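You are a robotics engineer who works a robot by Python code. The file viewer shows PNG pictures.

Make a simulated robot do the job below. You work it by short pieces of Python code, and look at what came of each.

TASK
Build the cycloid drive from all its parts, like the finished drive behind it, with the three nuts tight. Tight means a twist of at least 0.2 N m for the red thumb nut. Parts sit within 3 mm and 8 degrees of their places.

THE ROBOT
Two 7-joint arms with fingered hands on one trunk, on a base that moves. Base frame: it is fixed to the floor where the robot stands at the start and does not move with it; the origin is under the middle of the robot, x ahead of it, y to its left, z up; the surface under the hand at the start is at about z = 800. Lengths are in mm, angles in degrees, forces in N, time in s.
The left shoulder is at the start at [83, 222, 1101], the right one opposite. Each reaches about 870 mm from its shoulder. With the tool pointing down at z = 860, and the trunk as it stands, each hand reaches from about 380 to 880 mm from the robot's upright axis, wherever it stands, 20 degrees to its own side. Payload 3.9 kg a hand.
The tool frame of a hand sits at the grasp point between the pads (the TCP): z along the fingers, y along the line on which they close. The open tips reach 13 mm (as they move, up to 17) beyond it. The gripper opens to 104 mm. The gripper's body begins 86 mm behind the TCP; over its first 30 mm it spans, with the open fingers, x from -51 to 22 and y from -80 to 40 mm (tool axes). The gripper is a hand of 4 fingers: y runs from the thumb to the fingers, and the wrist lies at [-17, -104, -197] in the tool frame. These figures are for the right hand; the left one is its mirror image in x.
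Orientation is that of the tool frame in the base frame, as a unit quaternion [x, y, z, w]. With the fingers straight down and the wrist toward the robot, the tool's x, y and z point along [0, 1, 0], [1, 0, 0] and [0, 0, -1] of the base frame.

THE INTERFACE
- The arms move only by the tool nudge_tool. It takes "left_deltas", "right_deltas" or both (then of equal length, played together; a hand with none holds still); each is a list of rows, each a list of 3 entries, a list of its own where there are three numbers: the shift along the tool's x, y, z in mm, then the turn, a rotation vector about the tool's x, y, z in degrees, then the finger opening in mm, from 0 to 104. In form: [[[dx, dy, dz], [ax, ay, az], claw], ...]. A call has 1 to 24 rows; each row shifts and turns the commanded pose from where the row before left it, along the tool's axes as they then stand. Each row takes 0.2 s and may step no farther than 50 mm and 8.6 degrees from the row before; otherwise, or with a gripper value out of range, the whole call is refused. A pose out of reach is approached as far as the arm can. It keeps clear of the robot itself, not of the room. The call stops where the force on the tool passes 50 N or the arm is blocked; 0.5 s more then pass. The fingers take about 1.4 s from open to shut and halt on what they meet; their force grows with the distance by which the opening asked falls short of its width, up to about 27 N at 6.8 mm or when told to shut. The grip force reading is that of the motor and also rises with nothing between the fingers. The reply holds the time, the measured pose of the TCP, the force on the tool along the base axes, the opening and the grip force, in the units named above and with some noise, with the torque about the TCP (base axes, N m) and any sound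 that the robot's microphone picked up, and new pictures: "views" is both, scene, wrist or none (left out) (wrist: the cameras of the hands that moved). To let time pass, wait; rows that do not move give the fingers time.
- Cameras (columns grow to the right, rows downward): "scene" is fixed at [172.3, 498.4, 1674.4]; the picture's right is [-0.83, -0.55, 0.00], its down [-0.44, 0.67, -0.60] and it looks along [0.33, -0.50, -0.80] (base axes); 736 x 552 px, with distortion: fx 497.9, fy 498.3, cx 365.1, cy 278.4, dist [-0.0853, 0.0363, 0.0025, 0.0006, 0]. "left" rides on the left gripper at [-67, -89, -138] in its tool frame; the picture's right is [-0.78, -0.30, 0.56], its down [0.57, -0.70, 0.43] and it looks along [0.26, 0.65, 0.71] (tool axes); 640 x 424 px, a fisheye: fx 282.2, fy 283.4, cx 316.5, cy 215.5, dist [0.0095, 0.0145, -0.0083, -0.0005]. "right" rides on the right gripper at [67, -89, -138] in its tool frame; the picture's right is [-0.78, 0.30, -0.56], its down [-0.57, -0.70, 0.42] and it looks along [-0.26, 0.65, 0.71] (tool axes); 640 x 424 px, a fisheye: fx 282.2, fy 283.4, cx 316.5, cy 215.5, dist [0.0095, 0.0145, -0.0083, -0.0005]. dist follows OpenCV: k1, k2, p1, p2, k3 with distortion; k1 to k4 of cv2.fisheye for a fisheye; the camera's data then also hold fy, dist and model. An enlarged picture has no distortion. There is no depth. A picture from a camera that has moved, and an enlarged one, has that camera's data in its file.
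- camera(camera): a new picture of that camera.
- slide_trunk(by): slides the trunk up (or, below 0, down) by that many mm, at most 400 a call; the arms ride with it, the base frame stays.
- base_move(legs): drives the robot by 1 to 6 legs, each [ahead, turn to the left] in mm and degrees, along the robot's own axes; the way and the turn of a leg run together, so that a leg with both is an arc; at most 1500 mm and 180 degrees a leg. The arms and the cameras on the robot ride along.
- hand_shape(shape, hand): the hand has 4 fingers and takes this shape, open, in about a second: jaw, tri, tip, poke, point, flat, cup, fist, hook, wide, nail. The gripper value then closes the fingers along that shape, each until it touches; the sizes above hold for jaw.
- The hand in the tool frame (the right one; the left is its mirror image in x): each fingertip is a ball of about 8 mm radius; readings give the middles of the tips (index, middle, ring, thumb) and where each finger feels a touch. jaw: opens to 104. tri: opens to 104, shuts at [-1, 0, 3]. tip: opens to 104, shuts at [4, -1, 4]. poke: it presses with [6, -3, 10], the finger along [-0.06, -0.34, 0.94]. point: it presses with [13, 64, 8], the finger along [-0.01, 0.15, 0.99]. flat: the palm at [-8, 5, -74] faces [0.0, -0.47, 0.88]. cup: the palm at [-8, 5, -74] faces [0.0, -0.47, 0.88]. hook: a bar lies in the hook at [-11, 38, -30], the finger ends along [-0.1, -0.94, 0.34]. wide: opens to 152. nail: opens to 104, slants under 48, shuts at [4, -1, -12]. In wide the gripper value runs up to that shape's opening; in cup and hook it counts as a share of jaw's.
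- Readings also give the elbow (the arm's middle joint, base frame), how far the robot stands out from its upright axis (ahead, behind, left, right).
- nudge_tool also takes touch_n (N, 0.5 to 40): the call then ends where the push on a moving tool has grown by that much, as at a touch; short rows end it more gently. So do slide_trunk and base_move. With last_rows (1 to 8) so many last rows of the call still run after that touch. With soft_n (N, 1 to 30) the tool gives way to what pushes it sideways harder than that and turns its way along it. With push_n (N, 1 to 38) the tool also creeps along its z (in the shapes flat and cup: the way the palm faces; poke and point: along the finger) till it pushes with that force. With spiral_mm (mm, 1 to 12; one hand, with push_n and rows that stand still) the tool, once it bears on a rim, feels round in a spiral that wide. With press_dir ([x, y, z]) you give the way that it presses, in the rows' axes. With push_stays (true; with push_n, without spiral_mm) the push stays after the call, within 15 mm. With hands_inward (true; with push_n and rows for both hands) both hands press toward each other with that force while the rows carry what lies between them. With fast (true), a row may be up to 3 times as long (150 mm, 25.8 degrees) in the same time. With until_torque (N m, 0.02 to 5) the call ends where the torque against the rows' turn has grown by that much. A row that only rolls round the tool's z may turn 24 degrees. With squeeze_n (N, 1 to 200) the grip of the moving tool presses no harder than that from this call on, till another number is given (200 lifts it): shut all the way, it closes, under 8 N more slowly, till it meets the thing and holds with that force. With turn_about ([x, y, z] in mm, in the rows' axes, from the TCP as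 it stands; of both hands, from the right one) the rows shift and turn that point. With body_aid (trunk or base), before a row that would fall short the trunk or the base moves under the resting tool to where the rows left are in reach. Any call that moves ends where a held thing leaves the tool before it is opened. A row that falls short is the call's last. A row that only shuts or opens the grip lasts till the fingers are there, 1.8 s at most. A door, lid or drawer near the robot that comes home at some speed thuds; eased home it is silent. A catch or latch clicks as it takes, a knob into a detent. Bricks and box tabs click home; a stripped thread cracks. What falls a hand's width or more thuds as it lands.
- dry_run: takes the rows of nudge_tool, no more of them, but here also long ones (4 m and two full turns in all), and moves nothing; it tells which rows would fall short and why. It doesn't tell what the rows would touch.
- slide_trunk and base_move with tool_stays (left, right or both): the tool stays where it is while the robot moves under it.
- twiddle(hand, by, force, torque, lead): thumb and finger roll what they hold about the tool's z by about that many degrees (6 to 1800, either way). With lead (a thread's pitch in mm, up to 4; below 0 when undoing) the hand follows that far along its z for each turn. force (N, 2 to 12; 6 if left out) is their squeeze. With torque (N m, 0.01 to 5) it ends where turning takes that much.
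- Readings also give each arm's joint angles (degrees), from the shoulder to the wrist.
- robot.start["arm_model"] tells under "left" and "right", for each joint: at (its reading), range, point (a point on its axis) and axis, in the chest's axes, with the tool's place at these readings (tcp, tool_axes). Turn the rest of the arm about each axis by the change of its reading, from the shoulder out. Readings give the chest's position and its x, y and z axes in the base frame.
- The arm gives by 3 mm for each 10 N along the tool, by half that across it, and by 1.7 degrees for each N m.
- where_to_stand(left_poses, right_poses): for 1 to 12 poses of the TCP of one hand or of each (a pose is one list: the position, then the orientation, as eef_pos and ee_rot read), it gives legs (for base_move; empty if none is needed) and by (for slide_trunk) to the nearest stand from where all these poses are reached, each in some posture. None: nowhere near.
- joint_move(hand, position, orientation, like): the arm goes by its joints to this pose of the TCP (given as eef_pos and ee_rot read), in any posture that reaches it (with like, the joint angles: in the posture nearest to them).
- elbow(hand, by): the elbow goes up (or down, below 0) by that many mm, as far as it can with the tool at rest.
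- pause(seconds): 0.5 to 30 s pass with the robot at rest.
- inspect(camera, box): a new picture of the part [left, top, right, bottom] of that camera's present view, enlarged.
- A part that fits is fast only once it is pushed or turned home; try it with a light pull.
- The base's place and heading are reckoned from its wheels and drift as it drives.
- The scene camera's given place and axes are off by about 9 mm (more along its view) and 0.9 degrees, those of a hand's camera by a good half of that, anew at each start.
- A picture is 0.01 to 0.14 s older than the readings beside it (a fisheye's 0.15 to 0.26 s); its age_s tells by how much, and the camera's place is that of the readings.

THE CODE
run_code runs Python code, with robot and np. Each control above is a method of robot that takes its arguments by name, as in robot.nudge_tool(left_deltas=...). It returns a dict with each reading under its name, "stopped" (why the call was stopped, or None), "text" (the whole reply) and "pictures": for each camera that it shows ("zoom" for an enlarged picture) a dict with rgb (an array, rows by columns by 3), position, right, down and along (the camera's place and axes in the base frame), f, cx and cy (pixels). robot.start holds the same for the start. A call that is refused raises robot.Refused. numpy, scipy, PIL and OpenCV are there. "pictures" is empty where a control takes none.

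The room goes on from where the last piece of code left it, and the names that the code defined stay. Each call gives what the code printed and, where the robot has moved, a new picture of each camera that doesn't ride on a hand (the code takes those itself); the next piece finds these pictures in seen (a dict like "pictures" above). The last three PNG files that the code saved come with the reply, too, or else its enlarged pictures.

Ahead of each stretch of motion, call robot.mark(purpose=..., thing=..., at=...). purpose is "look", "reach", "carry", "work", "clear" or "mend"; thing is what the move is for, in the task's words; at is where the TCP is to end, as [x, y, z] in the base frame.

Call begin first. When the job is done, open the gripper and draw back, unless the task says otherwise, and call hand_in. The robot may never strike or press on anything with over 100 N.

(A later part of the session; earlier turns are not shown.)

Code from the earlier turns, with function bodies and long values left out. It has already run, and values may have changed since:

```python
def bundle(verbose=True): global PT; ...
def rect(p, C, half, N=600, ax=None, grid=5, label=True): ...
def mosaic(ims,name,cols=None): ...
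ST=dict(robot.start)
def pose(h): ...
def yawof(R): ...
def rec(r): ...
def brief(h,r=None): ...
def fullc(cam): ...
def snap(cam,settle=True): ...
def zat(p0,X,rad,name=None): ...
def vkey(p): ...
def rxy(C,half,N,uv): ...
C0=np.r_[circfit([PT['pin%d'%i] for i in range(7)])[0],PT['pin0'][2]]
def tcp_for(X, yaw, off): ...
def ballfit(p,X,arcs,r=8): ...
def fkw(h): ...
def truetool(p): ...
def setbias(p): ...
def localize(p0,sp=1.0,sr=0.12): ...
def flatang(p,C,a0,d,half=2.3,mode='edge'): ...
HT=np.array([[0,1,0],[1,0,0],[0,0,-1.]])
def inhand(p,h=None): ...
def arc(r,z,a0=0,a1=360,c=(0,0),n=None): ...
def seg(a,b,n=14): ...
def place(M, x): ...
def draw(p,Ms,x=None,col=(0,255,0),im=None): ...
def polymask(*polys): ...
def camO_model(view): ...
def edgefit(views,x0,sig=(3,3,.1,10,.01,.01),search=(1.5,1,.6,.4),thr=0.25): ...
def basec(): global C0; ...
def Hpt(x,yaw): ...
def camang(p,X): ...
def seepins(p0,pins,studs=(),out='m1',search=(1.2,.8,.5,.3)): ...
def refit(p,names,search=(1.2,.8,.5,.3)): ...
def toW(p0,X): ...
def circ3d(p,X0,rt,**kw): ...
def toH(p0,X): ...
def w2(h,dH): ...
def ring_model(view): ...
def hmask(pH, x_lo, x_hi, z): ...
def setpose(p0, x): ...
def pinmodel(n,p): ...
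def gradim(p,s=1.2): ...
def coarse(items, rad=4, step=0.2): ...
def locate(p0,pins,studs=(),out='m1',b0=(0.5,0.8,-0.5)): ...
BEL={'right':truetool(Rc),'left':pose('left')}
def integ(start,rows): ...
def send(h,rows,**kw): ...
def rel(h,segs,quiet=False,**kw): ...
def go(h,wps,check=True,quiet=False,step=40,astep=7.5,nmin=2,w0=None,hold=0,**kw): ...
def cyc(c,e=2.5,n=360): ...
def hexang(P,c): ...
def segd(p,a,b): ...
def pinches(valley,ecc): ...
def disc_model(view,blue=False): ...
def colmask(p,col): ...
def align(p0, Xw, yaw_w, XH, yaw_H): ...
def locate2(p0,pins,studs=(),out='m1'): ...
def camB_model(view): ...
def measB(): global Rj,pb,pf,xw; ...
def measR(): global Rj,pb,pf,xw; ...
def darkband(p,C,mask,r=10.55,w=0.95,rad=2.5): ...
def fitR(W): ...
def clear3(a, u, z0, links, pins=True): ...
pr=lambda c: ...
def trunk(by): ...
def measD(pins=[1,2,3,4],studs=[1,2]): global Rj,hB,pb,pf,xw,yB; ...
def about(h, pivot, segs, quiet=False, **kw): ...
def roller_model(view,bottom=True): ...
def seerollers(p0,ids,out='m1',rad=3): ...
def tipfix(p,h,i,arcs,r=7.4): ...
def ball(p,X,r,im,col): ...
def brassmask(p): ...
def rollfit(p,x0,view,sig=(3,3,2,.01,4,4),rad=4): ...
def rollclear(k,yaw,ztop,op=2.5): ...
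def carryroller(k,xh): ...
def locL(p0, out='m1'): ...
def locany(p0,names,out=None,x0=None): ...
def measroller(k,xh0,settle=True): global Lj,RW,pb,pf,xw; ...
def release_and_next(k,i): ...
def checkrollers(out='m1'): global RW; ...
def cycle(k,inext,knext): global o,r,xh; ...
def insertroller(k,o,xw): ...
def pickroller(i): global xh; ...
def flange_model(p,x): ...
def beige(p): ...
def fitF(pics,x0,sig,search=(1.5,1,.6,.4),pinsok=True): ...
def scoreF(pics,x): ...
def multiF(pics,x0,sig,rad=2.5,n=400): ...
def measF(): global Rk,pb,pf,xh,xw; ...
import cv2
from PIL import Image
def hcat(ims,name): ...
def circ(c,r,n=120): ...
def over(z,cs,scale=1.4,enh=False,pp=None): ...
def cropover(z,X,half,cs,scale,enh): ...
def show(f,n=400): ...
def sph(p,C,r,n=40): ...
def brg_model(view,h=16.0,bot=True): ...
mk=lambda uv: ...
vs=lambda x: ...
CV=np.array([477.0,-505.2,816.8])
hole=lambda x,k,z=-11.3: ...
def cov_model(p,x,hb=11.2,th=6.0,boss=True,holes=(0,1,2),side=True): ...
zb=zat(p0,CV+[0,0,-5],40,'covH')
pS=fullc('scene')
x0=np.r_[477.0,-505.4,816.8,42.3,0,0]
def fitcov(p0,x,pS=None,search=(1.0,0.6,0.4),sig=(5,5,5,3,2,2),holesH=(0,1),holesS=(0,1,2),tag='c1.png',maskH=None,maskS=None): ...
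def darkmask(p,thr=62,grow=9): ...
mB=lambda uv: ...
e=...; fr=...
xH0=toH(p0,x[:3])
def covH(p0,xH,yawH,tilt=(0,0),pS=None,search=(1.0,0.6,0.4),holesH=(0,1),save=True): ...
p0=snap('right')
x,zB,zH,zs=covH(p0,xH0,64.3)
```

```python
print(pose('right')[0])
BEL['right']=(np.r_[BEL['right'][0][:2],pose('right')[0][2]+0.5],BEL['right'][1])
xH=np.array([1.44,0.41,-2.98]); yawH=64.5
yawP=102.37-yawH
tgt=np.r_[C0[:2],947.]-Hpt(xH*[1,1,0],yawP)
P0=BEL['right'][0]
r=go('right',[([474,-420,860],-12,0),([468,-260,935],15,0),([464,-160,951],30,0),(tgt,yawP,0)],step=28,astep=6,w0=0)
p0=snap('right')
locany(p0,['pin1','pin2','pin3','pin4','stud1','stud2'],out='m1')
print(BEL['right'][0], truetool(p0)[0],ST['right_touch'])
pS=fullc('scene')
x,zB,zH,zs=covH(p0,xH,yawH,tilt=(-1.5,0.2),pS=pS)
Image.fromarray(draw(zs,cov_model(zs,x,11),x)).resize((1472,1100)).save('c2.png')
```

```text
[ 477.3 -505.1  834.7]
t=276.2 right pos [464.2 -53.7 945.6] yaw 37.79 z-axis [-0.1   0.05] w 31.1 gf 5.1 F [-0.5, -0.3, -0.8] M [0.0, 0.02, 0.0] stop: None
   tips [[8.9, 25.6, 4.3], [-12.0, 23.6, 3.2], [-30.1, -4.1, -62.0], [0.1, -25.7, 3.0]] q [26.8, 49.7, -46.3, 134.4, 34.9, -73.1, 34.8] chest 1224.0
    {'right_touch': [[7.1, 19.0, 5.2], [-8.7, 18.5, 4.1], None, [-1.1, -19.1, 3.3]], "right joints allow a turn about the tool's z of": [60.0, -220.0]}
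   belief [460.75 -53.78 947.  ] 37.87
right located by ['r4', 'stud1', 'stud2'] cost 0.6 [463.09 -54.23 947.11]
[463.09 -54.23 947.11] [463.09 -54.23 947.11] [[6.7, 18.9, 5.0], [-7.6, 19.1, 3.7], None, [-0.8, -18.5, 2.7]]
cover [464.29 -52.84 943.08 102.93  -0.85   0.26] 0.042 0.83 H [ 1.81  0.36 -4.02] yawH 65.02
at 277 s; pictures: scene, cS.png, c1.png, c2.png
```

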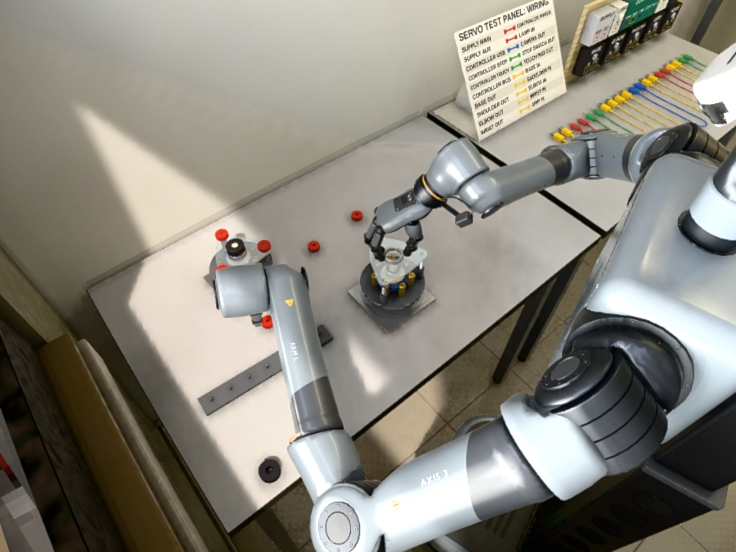

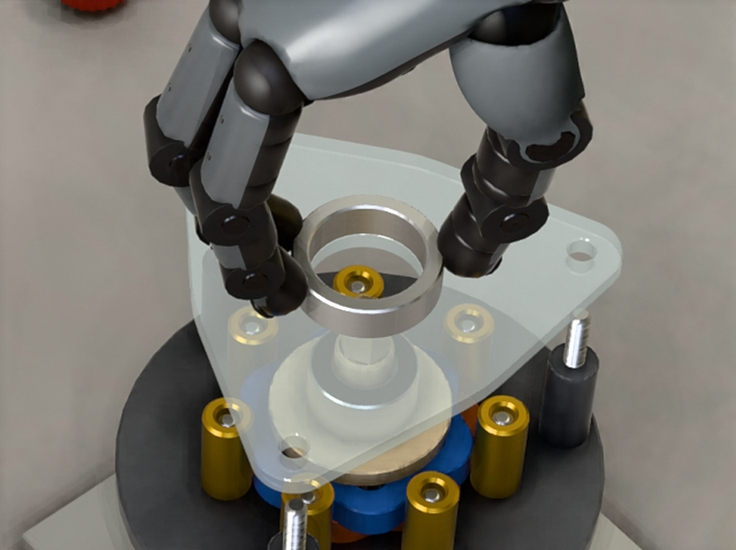

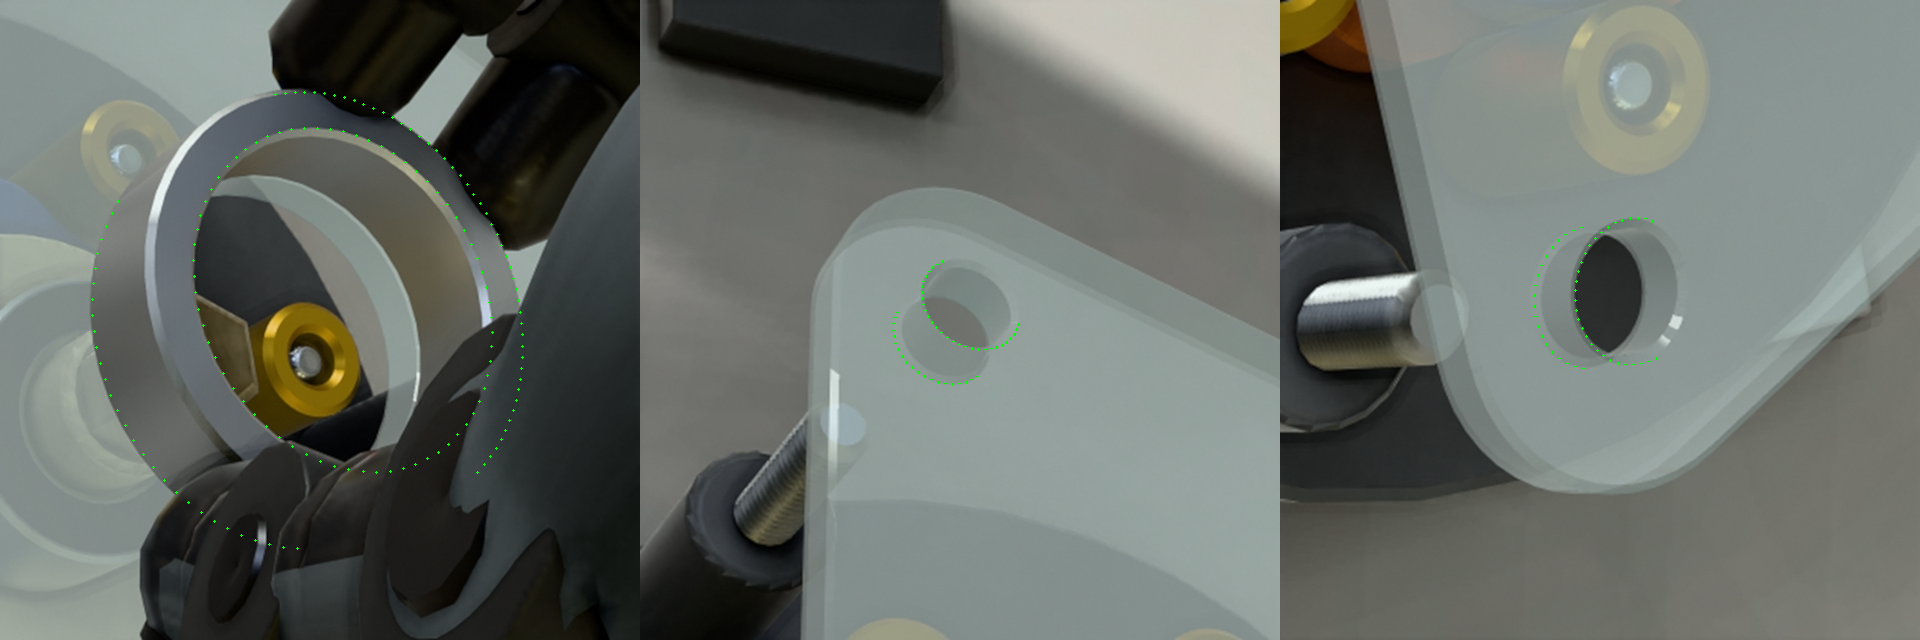

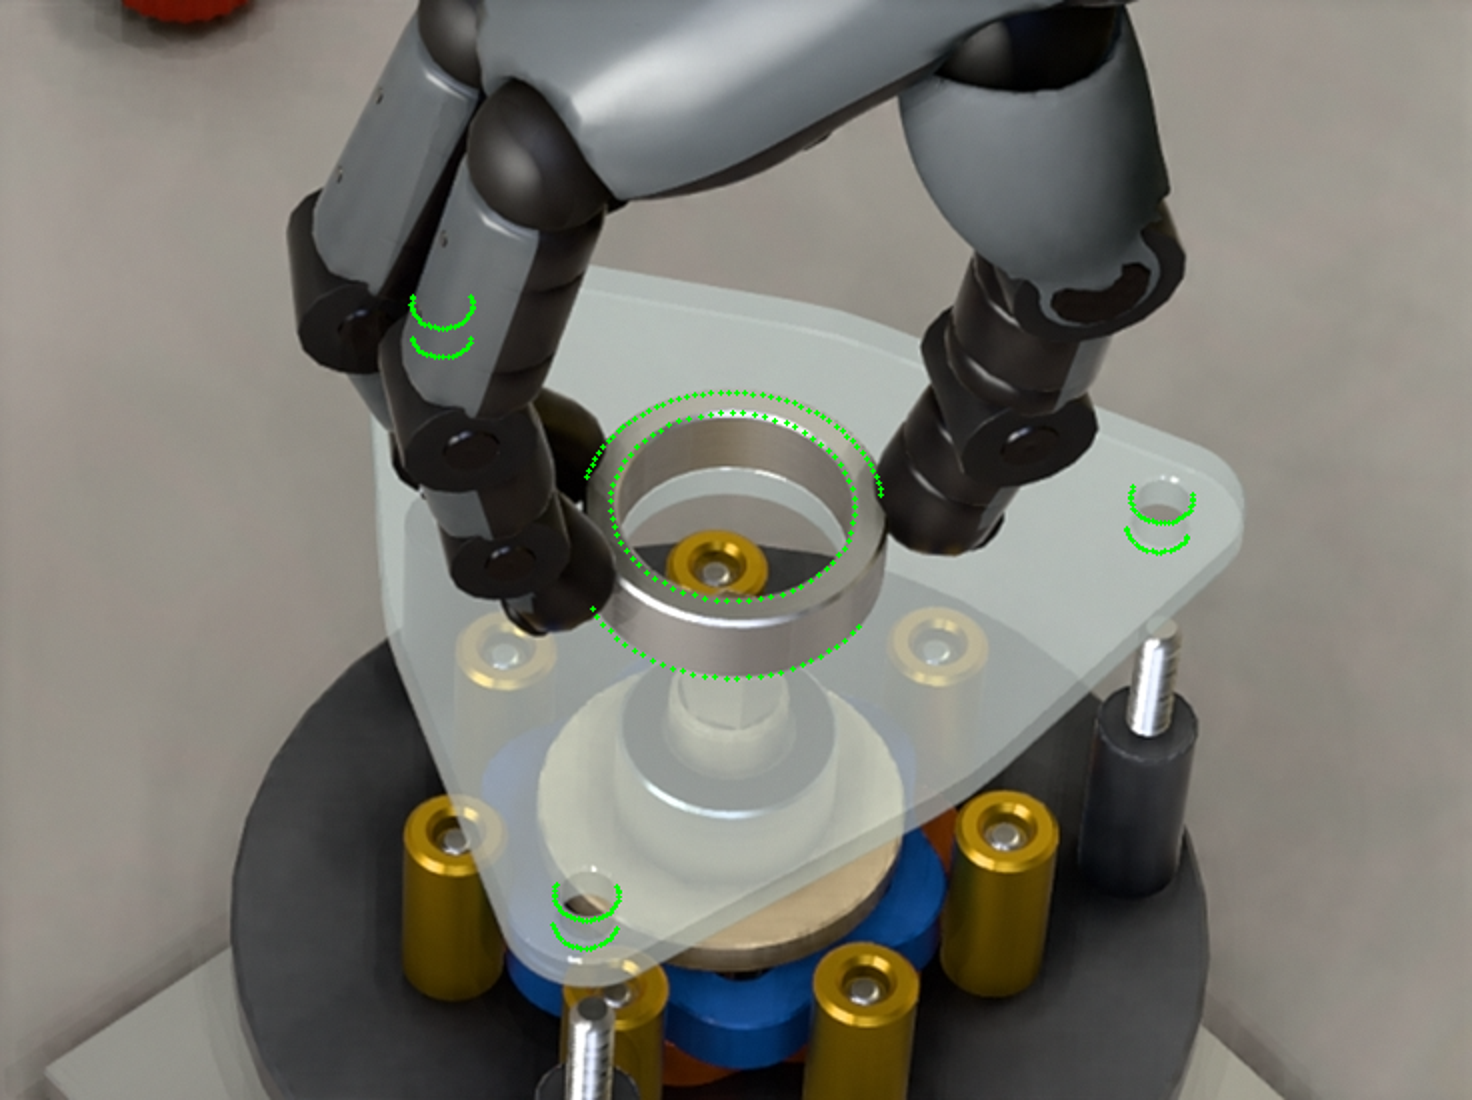

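```python
def covfit2(x,zB,zH,zs,search=(0.5,0.3),holesS=(0,1)):
    for it in range(2):
        V=[(zB,cov_model(zB,x,11,holes=(),side=True),mB)]+[(zH[k],cov_model(zH[k],x,11,6,False,(k,))[:1]) for k in zH]+[(zs,cov_model(zs,x,11,holes=holesS))]
        x,e,fr=edgefit(V,x,sig=(5,5,5,3,3,3),search=search if it==0 else (0.3,),thr=0.1)
    print('cover',x,e,fr)
    for k,s in zip((0,1,2),('stud2','stud1','stud0')):
        print(s,hole(x,k,-17)-PT[s])
    return x
x2=covfit2(x,zB,zH,zs); print(toH(p0,x2[:3]))
ims=[]
for k,s in zip((0,1),('stud2','stud1')):
    ims.append(draw(zH[k],[circ(PT[s],2.3,24)],None,im=draw(zH[k],cov_model(zH[k],x2,11),x2),col=(255,0,0)))
hcat(ims,'c1.png')
```

```text
cover [464.12 -52.94 943.36 102.95  -0.73   0.14] 0.051 0.87
stud2 [ 2.   -0.64 16.74]
stud1 [ 2.84 -1.01 18.01]
stud0 [ 2.59 -0.08 17.44]
[ 1.62  0.39 -3.74]
at 277 s; pictures: c1.png
```

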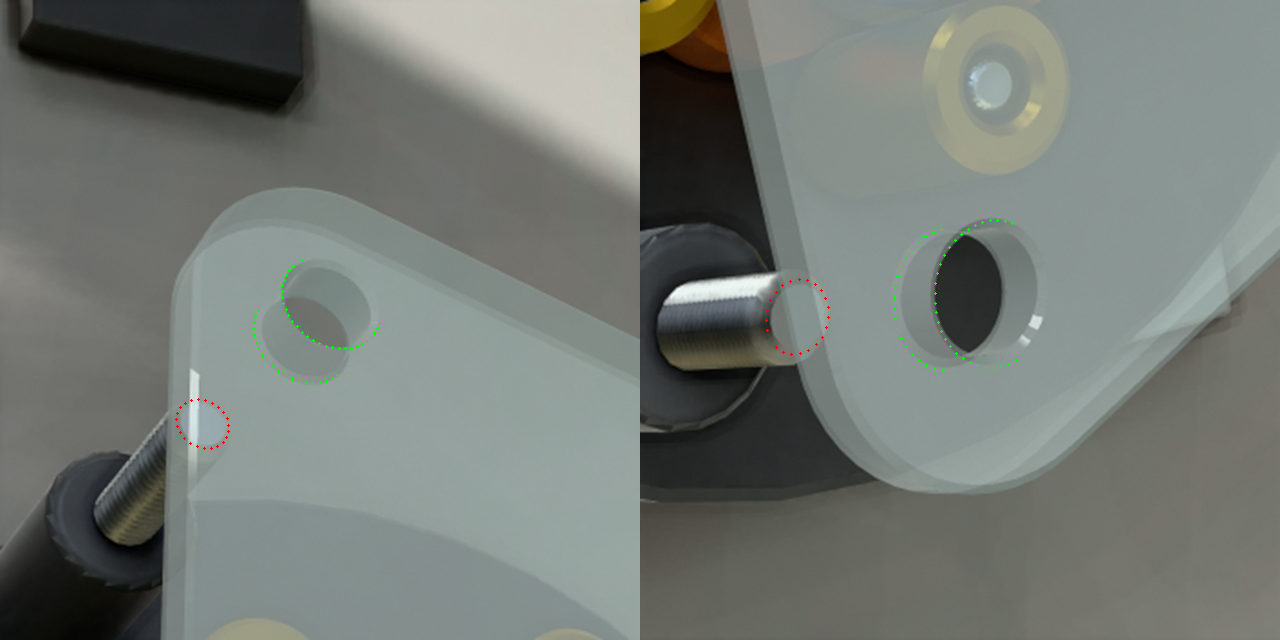

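```python
bot=place(np.array([[0,0,-17.]]),x2)[0]
r=about('right',bot,[([-2.48,0.58,-8],[0.7,-0.1,-0.55],0,2),([0,0,-6],[0,0,0],0,1),([0,0,-24.5],[0,0,0],0,7)],touch_n=3)
p0=snap('right'); print(ST['right_mean force'],ST['right_touch'])
setpose(p0,BEL['right'][0])
pS=fullc('scene')
xf=np.r_[C0[:2],906.0,102.37,0,0]
zs=zat(pS,xf[:3]+[0,0,-10],72,'cS'); zw=zat(p0,xf[:3]+[0,0,-10],80,'cW')
hcat([draw(zw,cov_model(zw,xf,11),xf),draw(zs,cov_model(zs,xf,11),xf)],'c1.png')
```

```text
t=279.6 right pos [460.8 -53.  907.8] yaw 37.28 z-axis [-0.1   0.56] w 32.9 gf 5.6 F [0.8, 1.3, 0.1] M [0.02, 0.02, 0.01] stop: stopped in row 10 (right hand): the force on the tool changed by as much as was asked; the commanded pose now lies on the row's line, as far along as the tool got
   tips [[8.9, 25.6, 4.3], [-12.0, 23.6, 3.2], [-30.1, -4.1, -62.0], [0.1, -25.7, 3.0]] q [22.7, 49.0, -49.2, 131.8, 29.3, -68.1, 34.6] chest 1224.0
    {'right_touch': [[6.6, 18.4, 4.1], [-8.2, 19.4, 4.7], None, [-0.2, -20.5, 4.6]], "right joints allow a turn about the tool's z of": [70.0, -220.0], 'stopped in row 10 (right hand)': "the force on the tool changed by as much as was asked; the commanded pose now lies on the row's line, as far along as the tool got"}
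[-0.38, 0.72, 0.31] [[6.9, 18.0, 3.4], [-8.9, 18.2, 3.6], None, [0.4, -20.6, 4.0]]
at 281 s; pictures: scene, cS.png, cW.png, c1.png
```

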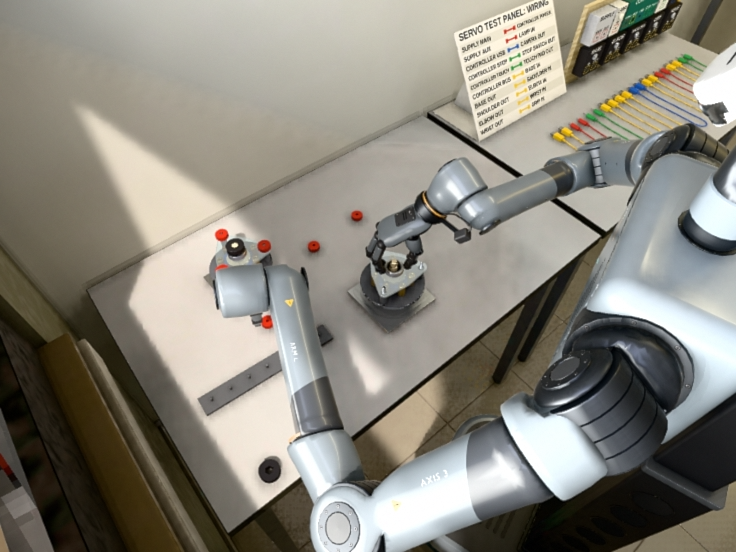

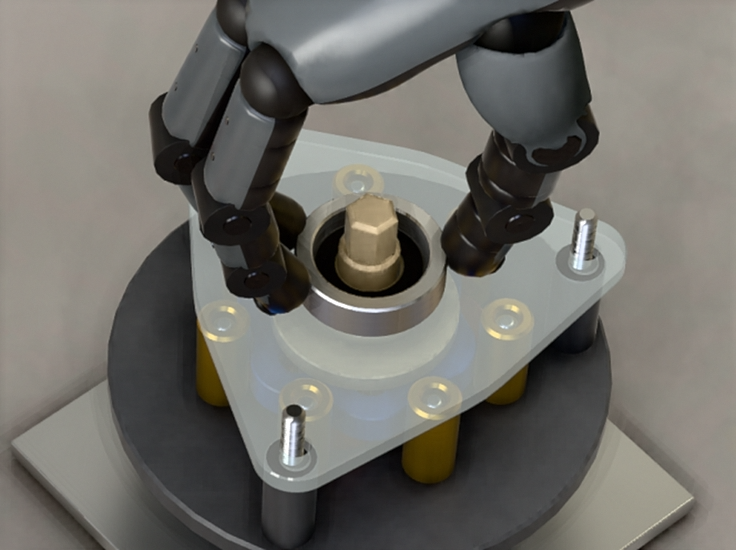

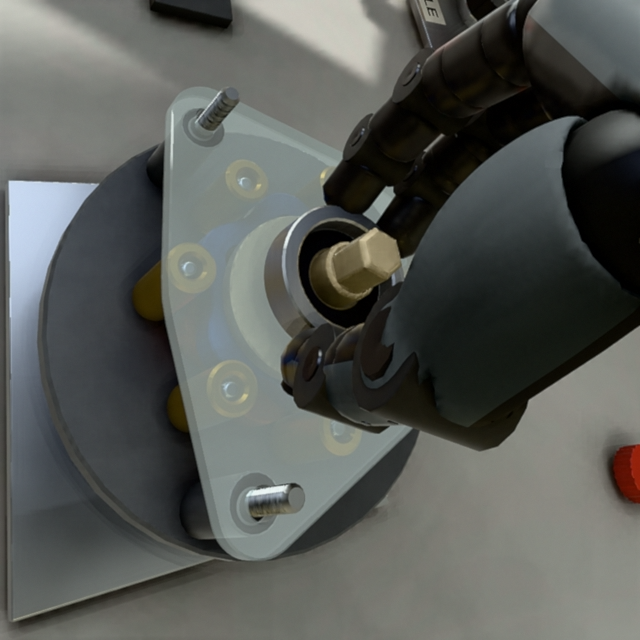

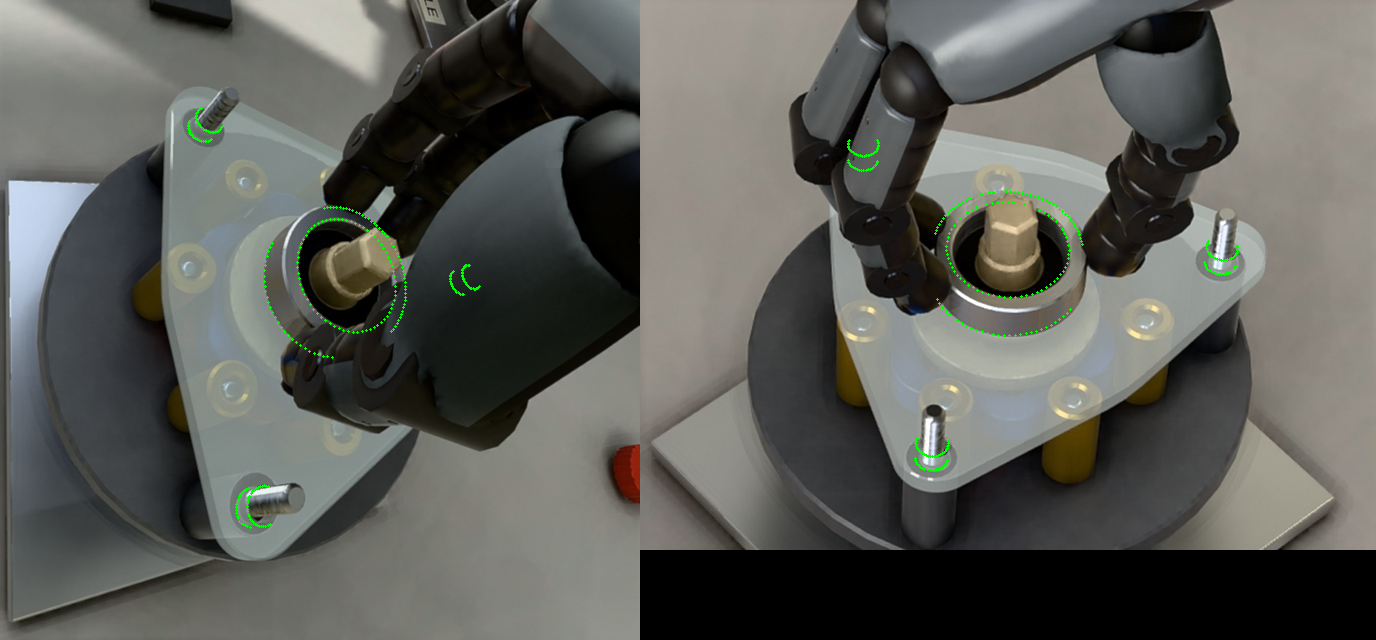

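```python
robot.mark(purpose='clear',thing='cover',at=[490.,-80.,955.])
r=rel('right',[([0,0,0],0,41,1),([0,0,10],0,44,1),([0,0,25],0,50,1),([25,-22,12],0,60,1)])
robot.mark(purpose='reach',thing='red thumb nut',at=[654.9,-208.2,814.])
r=rec(robot.hand_shape(shape='tip',hand='right')); brief('right',r)
p0=snap('right'); setpose(p0,BEL['right'][0])
pS=fullc('scene')
zs=zat(pS,xf[:3]+[0,0,-10],72,'cS')
zA=zat(pS,PT['nutA']+[0,0,-7],25,'nA'); zBn=zat(pS,PT['nutB']+[0,0,-7],25,'nB')
hcat([draw(zs,cov_model(zs,xf,11),xf)],'c1.png')
hcat([zA['rgb'],zBn['rgb']],'c2.png')
```

```text
t=283.1 right pos [485.6 -73.8 956.7] yaw 37.38 z-axis [0.05 0.62] w 58.6 gf 0.0 F [0.2, 0.0, 0.1] M [-0.02, 0.0, 0.0] stop: None
   tips [[10.0, 38.0, 4.1], [-11.6, 38.2, 4.2], [-30.0, -6.8, -54.4], [-1.9, -39.3, 2.7]] q [26.8, 52.2, -41.7, 132.6, 40.4, -71.1, 31.6] chest 1224.0
    {"right joints allow a turn about the tool's z of": [120.0, -220.0]}
   belief [485.56 -75.89 956.64] 37.36
t=284.0 right pos [485.5 -73.7 956.2] yaw 37.38 z-axis [0.05 0.62] w 95.3 gf 0.0 F [0.4, -0.2, 0.4] M [-0.03, 0.0, 0.01] stop: None
   tips [[11.9, 54.8, 4.7], [-10.3, -3.2, -44.2], [-30.0, -6.8, -54.4], [0.4, -59.8, 1.1]] q [26.8, 52.2, -41.8, 132.6, 40.3, -71.1, 31.6] chest 1222.3
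at 285 s; pictures: scene, nB.png, c1.png, c2.png
```

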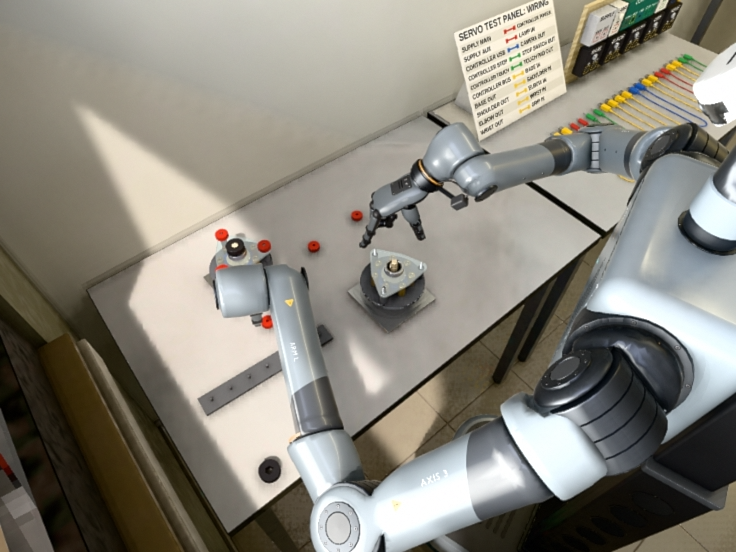

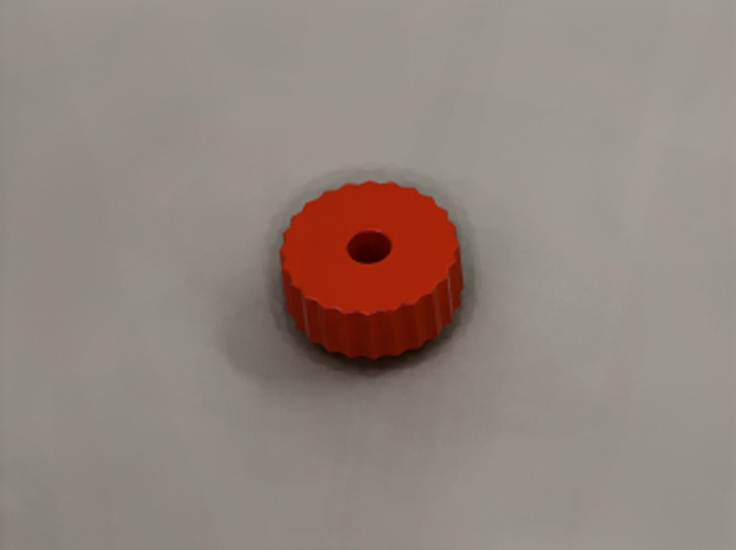

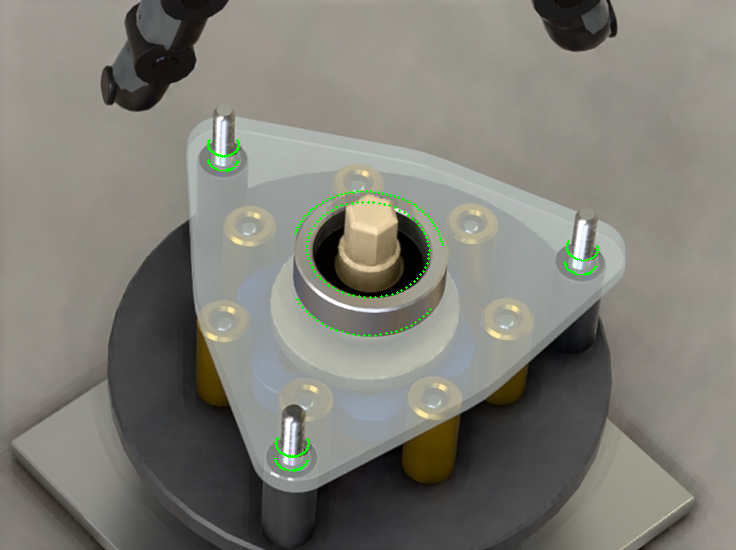

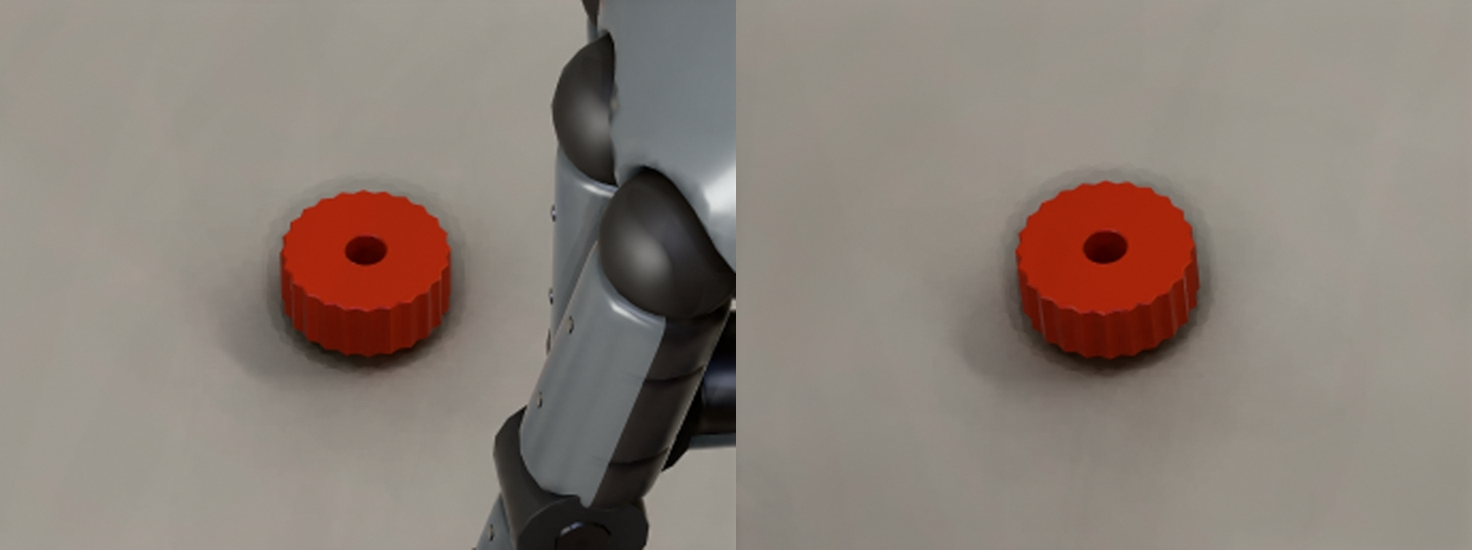

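```python
a=rect(zBn,PT['nutB'],18,N=720,grid=2,label=False); b=rect(zA,PT['nutA'],18,N=720,grid=2,label=False)
mosaic([a,b],'m1')
z1=zat(p0,PT['stud1']+[0,0,-7],10,'st1'); z2=zat(p0,PT['stud2']+[0,0,-7],10,'st2')
hcat([z1['rgb'],z2['rgb']],'c1.png')
zn=zat(p0,PT['nutC']+[0,0,-7],18,'nCr'); zn2=zat(p0,PT['s2']+[0,0,-8],18,'s2r')
hcat([zn['rgb'],zn2['rgb']],'c2.png')
a=rect(zBn,PT['nutB'],18,N=720,grid=2,label=False); b=rect(zA,PT['nutA'],18,N=720,grid=2,label=False)
mosaic([a,b],'m1')
```

```text
at 285 s; pictures: s2r.png, c2.png, m1.png
```

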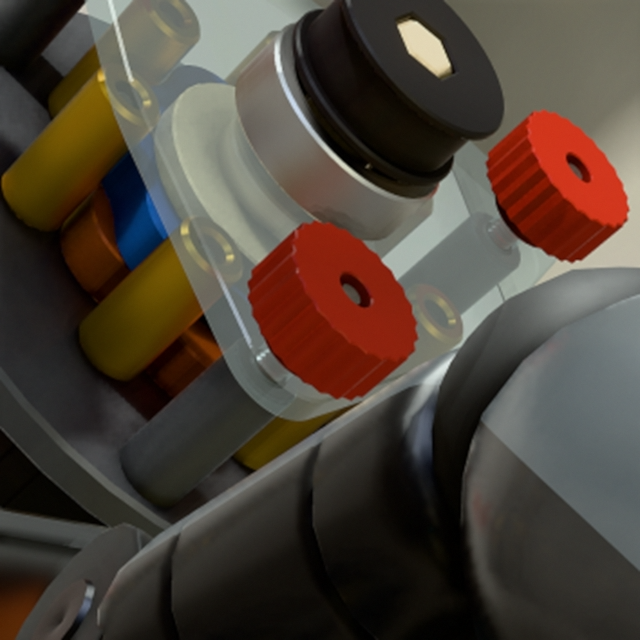

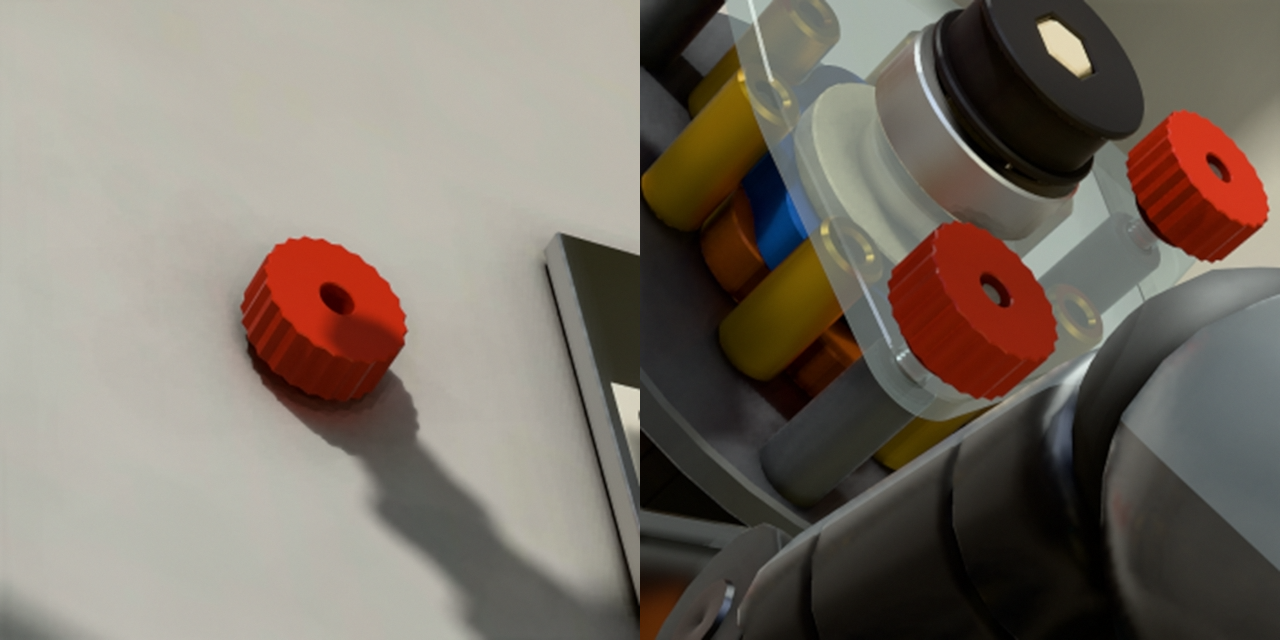

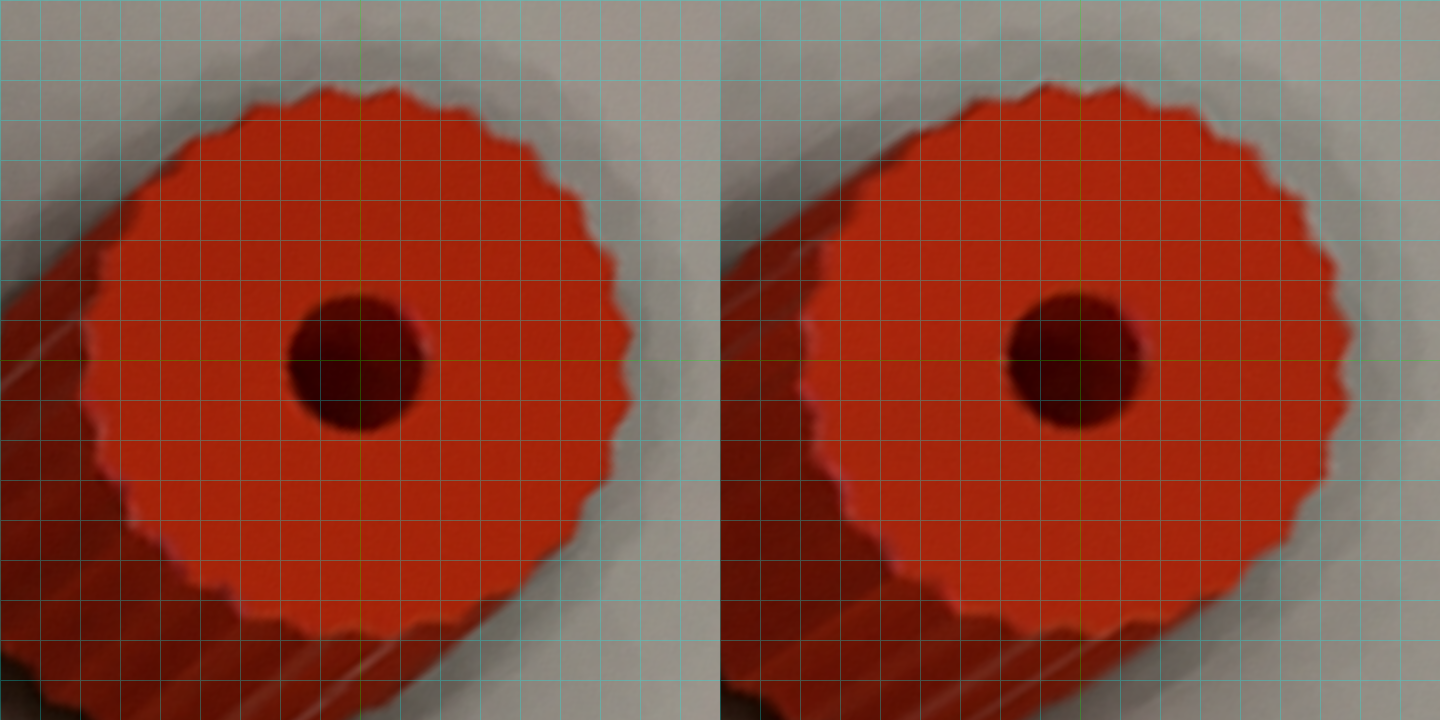

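```python
N=PT['nutB'].copy()
yawN=50
robot.mark(purpose='reach',thing='red thumb nut',at=[float(v) for v in (N+[0,0,-0.6]).round(1)])
NH=np.array([0.8,4.0,0])
tgt=N+[0,0,26]-Hpt(NH,yawN)
r=go('right',[([600,-74,925],44,60),(tgt,yawN,44)],w0=95)
p0=snap('right')
setpose(p0,(BEL['right'][0]+pose('right')[0]-[1.3,1.8,-1.0])/2)
def nut_model(p,x,side=True):
    v=camang(p,x[:3])-x[3]
    M=[arc(3.5,0,v+70,v+290,n=30)[:0] if False else arc(3.45,0,v-100,v+100,n=24), arc(13.55,0,v+95,v+265,n=72)]
    if side: M.append(arc(13.55,-11.0,v-75,v+75,n=48))
    return M
x0=np.r_[N,0,0,0]
zb=zat(p0,N+[0,0,-3],38,'nH')
pS=fullc('scene'); zs=zat(pS,N+[0,0,5],38,'nS')
def balls(p0,h,z,idx=(0,3)):
    tips=np.array(ST[h+'_fingertips'])[list(idx)]
    TW=toW(p0,tips@HT.T)
    return [sph(z,TW[i],8.4 if idx[i]==3 else 7.4) for i in range(len(idx))]
print(ST['right_fingertips'])
hcat([draw(zb,nut_model(zb,x0),x0),draw(zs,balls(p0,'right',zs),None,im=draw(zs,nut_model(zs,x0),x0))],'c1.png')
```

```text
t=286.6 right pos [686.  -71.7 839.5] yaw 49.65 z-axis [0.15 0.07] w 43.4 gf 0.0 F [0.0, 0.4, 0.3] M [0.01, -0.02, 0.02] stop: None
   tips [[9.2, 26.4, 4.0], [-10.2, -2.5, -46.1], [-30.0, -6.8, -54.4], [-0.4, -32.3, 3.1]] q [48.9, 30.0, -49.2, 70.4, 63.4, -51.0, -13.0] chest 1222.3
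    {"right joints allow a turn about the tool's z of": [120.0, -30.0]}
   belief [686.27 -73.09 840.82] 50.00
[[9.5, 28.9, 3.8], [-10.2, -2.5, -46.1], [-30.0, -6.8, -54.4], [0.8, -30.8, 2.9]]
at 287 s; pictures: scene, nH.png, nS.png, c1.png
```

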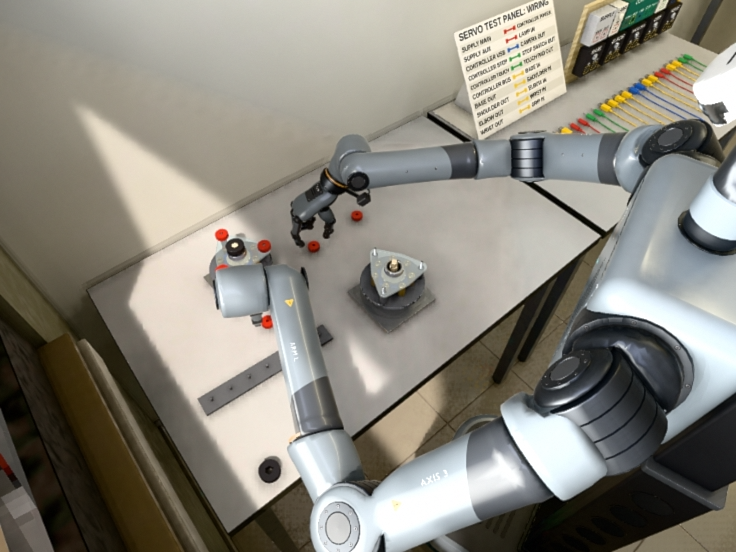

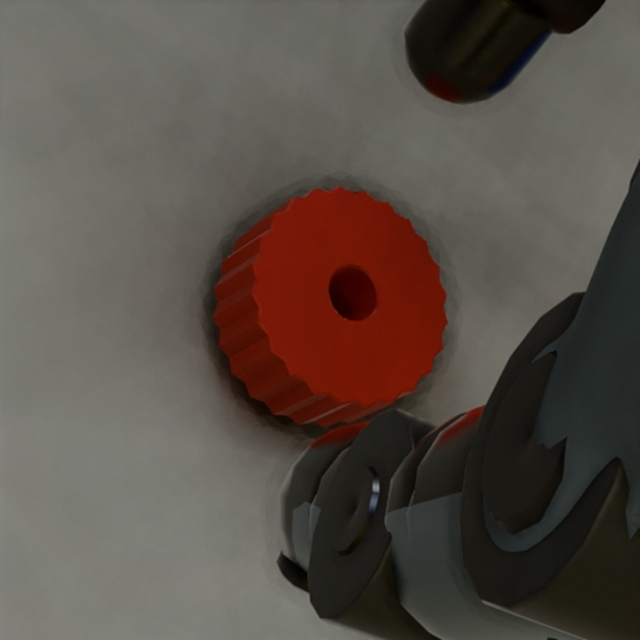

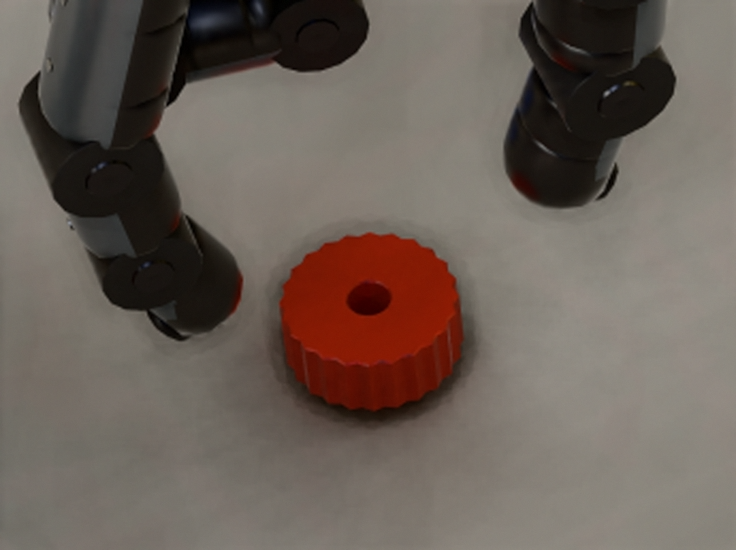

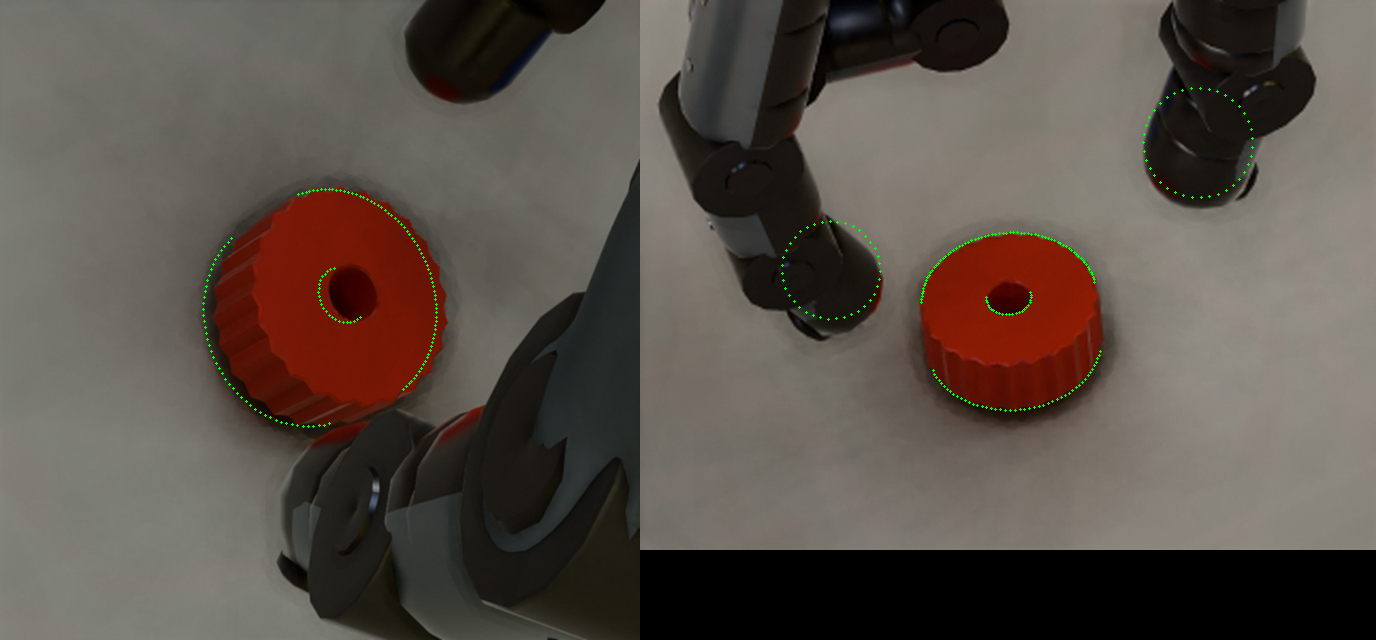

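```python
def zig(z,a0,a1,rt=13.95,rv=13.15,n=5):
    L=[]
    k0=int(np.ceil(a0/7.5)); k1=int(np.floor(a1/7.5))
    for k in range(k0,k1):
        ra,rb=(rt,rv) if k%2==0 else (rv,rt)
        A=np.array([ra*np.cos(np.radians(7.5*k)),ra*np.sin(np.radians(7.5*k)),z]); Bq=np.array([rb*np.cos(np.radians(7.5*k+7.5)),rb*np.sin(np.radians(7.5*k+7.5)),z])
        L.append(A+(Bq-A)*np.linspace(0.25,0.75,3)[:,None])
    return L
HH=11.0
def nut_model(p,x,side=True,near=True):
    v=camang(p,x[:3])-x[3]
    M=[arc(3.45,0,v-100,v+100,n=24)]+zig(0,v+95,v+265)
    if near: M+=zig(0,v-70,v+70)
    if side: M+=zig(-HH,v-75,v+75)
    return M
def redmask(p,grow=7):
    a=p['rgb'].astype(float); m=((a[...,0]>1.7*a[...,1]+8)&(a[...,0]>45)).astype(np.uint8)
    m=cv2.dilate(cv2.morphologyEx(m,cv2.MORPH_CLOSE,np.ones((31,31),np.uint8)),np.ones((grow,grow),np.uint8))
    return lambda uv: m[np.clip(uv[:,1].round().astype(int),0,m.shape[0]-1),np.clip(uv[:,0].round().astype(int),0,m.shape[1]-1)]>0
def nut_smooth(p,x):
    v=camang(p,x[:3])-x[3]
    return [arc(3.45,0,v-100,v+100,n=40),arc(13.55,0,v+95,v+265,n=72),arc(13.55,-HH,v-75,v+75,n=48)]
def nutfit(pics,x0,sig=(3,3,3,20,0.01,0.01),rad=3,docoarse=True):
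    x=np.array(x0,float)
    if docoarse:
        d=coarse([(p,place(np.vstack(nut_smooth(p,x)),x)) for p in pics],rad=rad); x[:3]+=d
    x,e,fr=edgefit([(p,nut_smooth(p,x),redmask(p)) for p in pics],x,sig=tuple(sig[:3])+(0.01,)+tuple(sig[4:]),search=(1.2,0.8))
    best=None
    for ph in np.arange(0,15,2.5):
        xx=x.copy(); xx[3]=ph
        xx,e,fr=edgefit([(p,nut_model(p,xx),redmask(p)) for p in pics],xx,sig=sig,search=(0.6,0.4,0.3))
        if best is None or (fr,-e)>(best[2],-best[1]): best=(xx,e,fr)
    return best
xs,e,fr=nutfit([zs],x0,sig=(3,3,0.01,20,0.01,0.01)); print('scene',xs,e,fr)
xn,e,fr=nutfit([zb],x0,sig=(5,5,5,20,0.01,0.01)); print('hand',xn,e,fr,toH(p0,xn[:3]))
print('tool',truetool(p0)[0]+xs[:3]-xn[:3])
dd=xs[:3]-xn[:3]
hcat([draw(zb,nut_model(zb,xn),xn),draw(zs,[b+dd for b in balls(p0,'right',zs)],None,im=draw(zs,nut_model(zs,xs),xs))],'c1.png')
```

```text
scene [683.64 -69.8  814.83   5.26  -0.     0.  ] 0.031 1.0
hand [685.07 -69.98 814.96   6.69  -0.    -0.  ] 0.033 1.0 [  2.39   2.37 -25.51]
tool [683.9  -73.16 840.33]
at 287 s; pictures: c1.png
```

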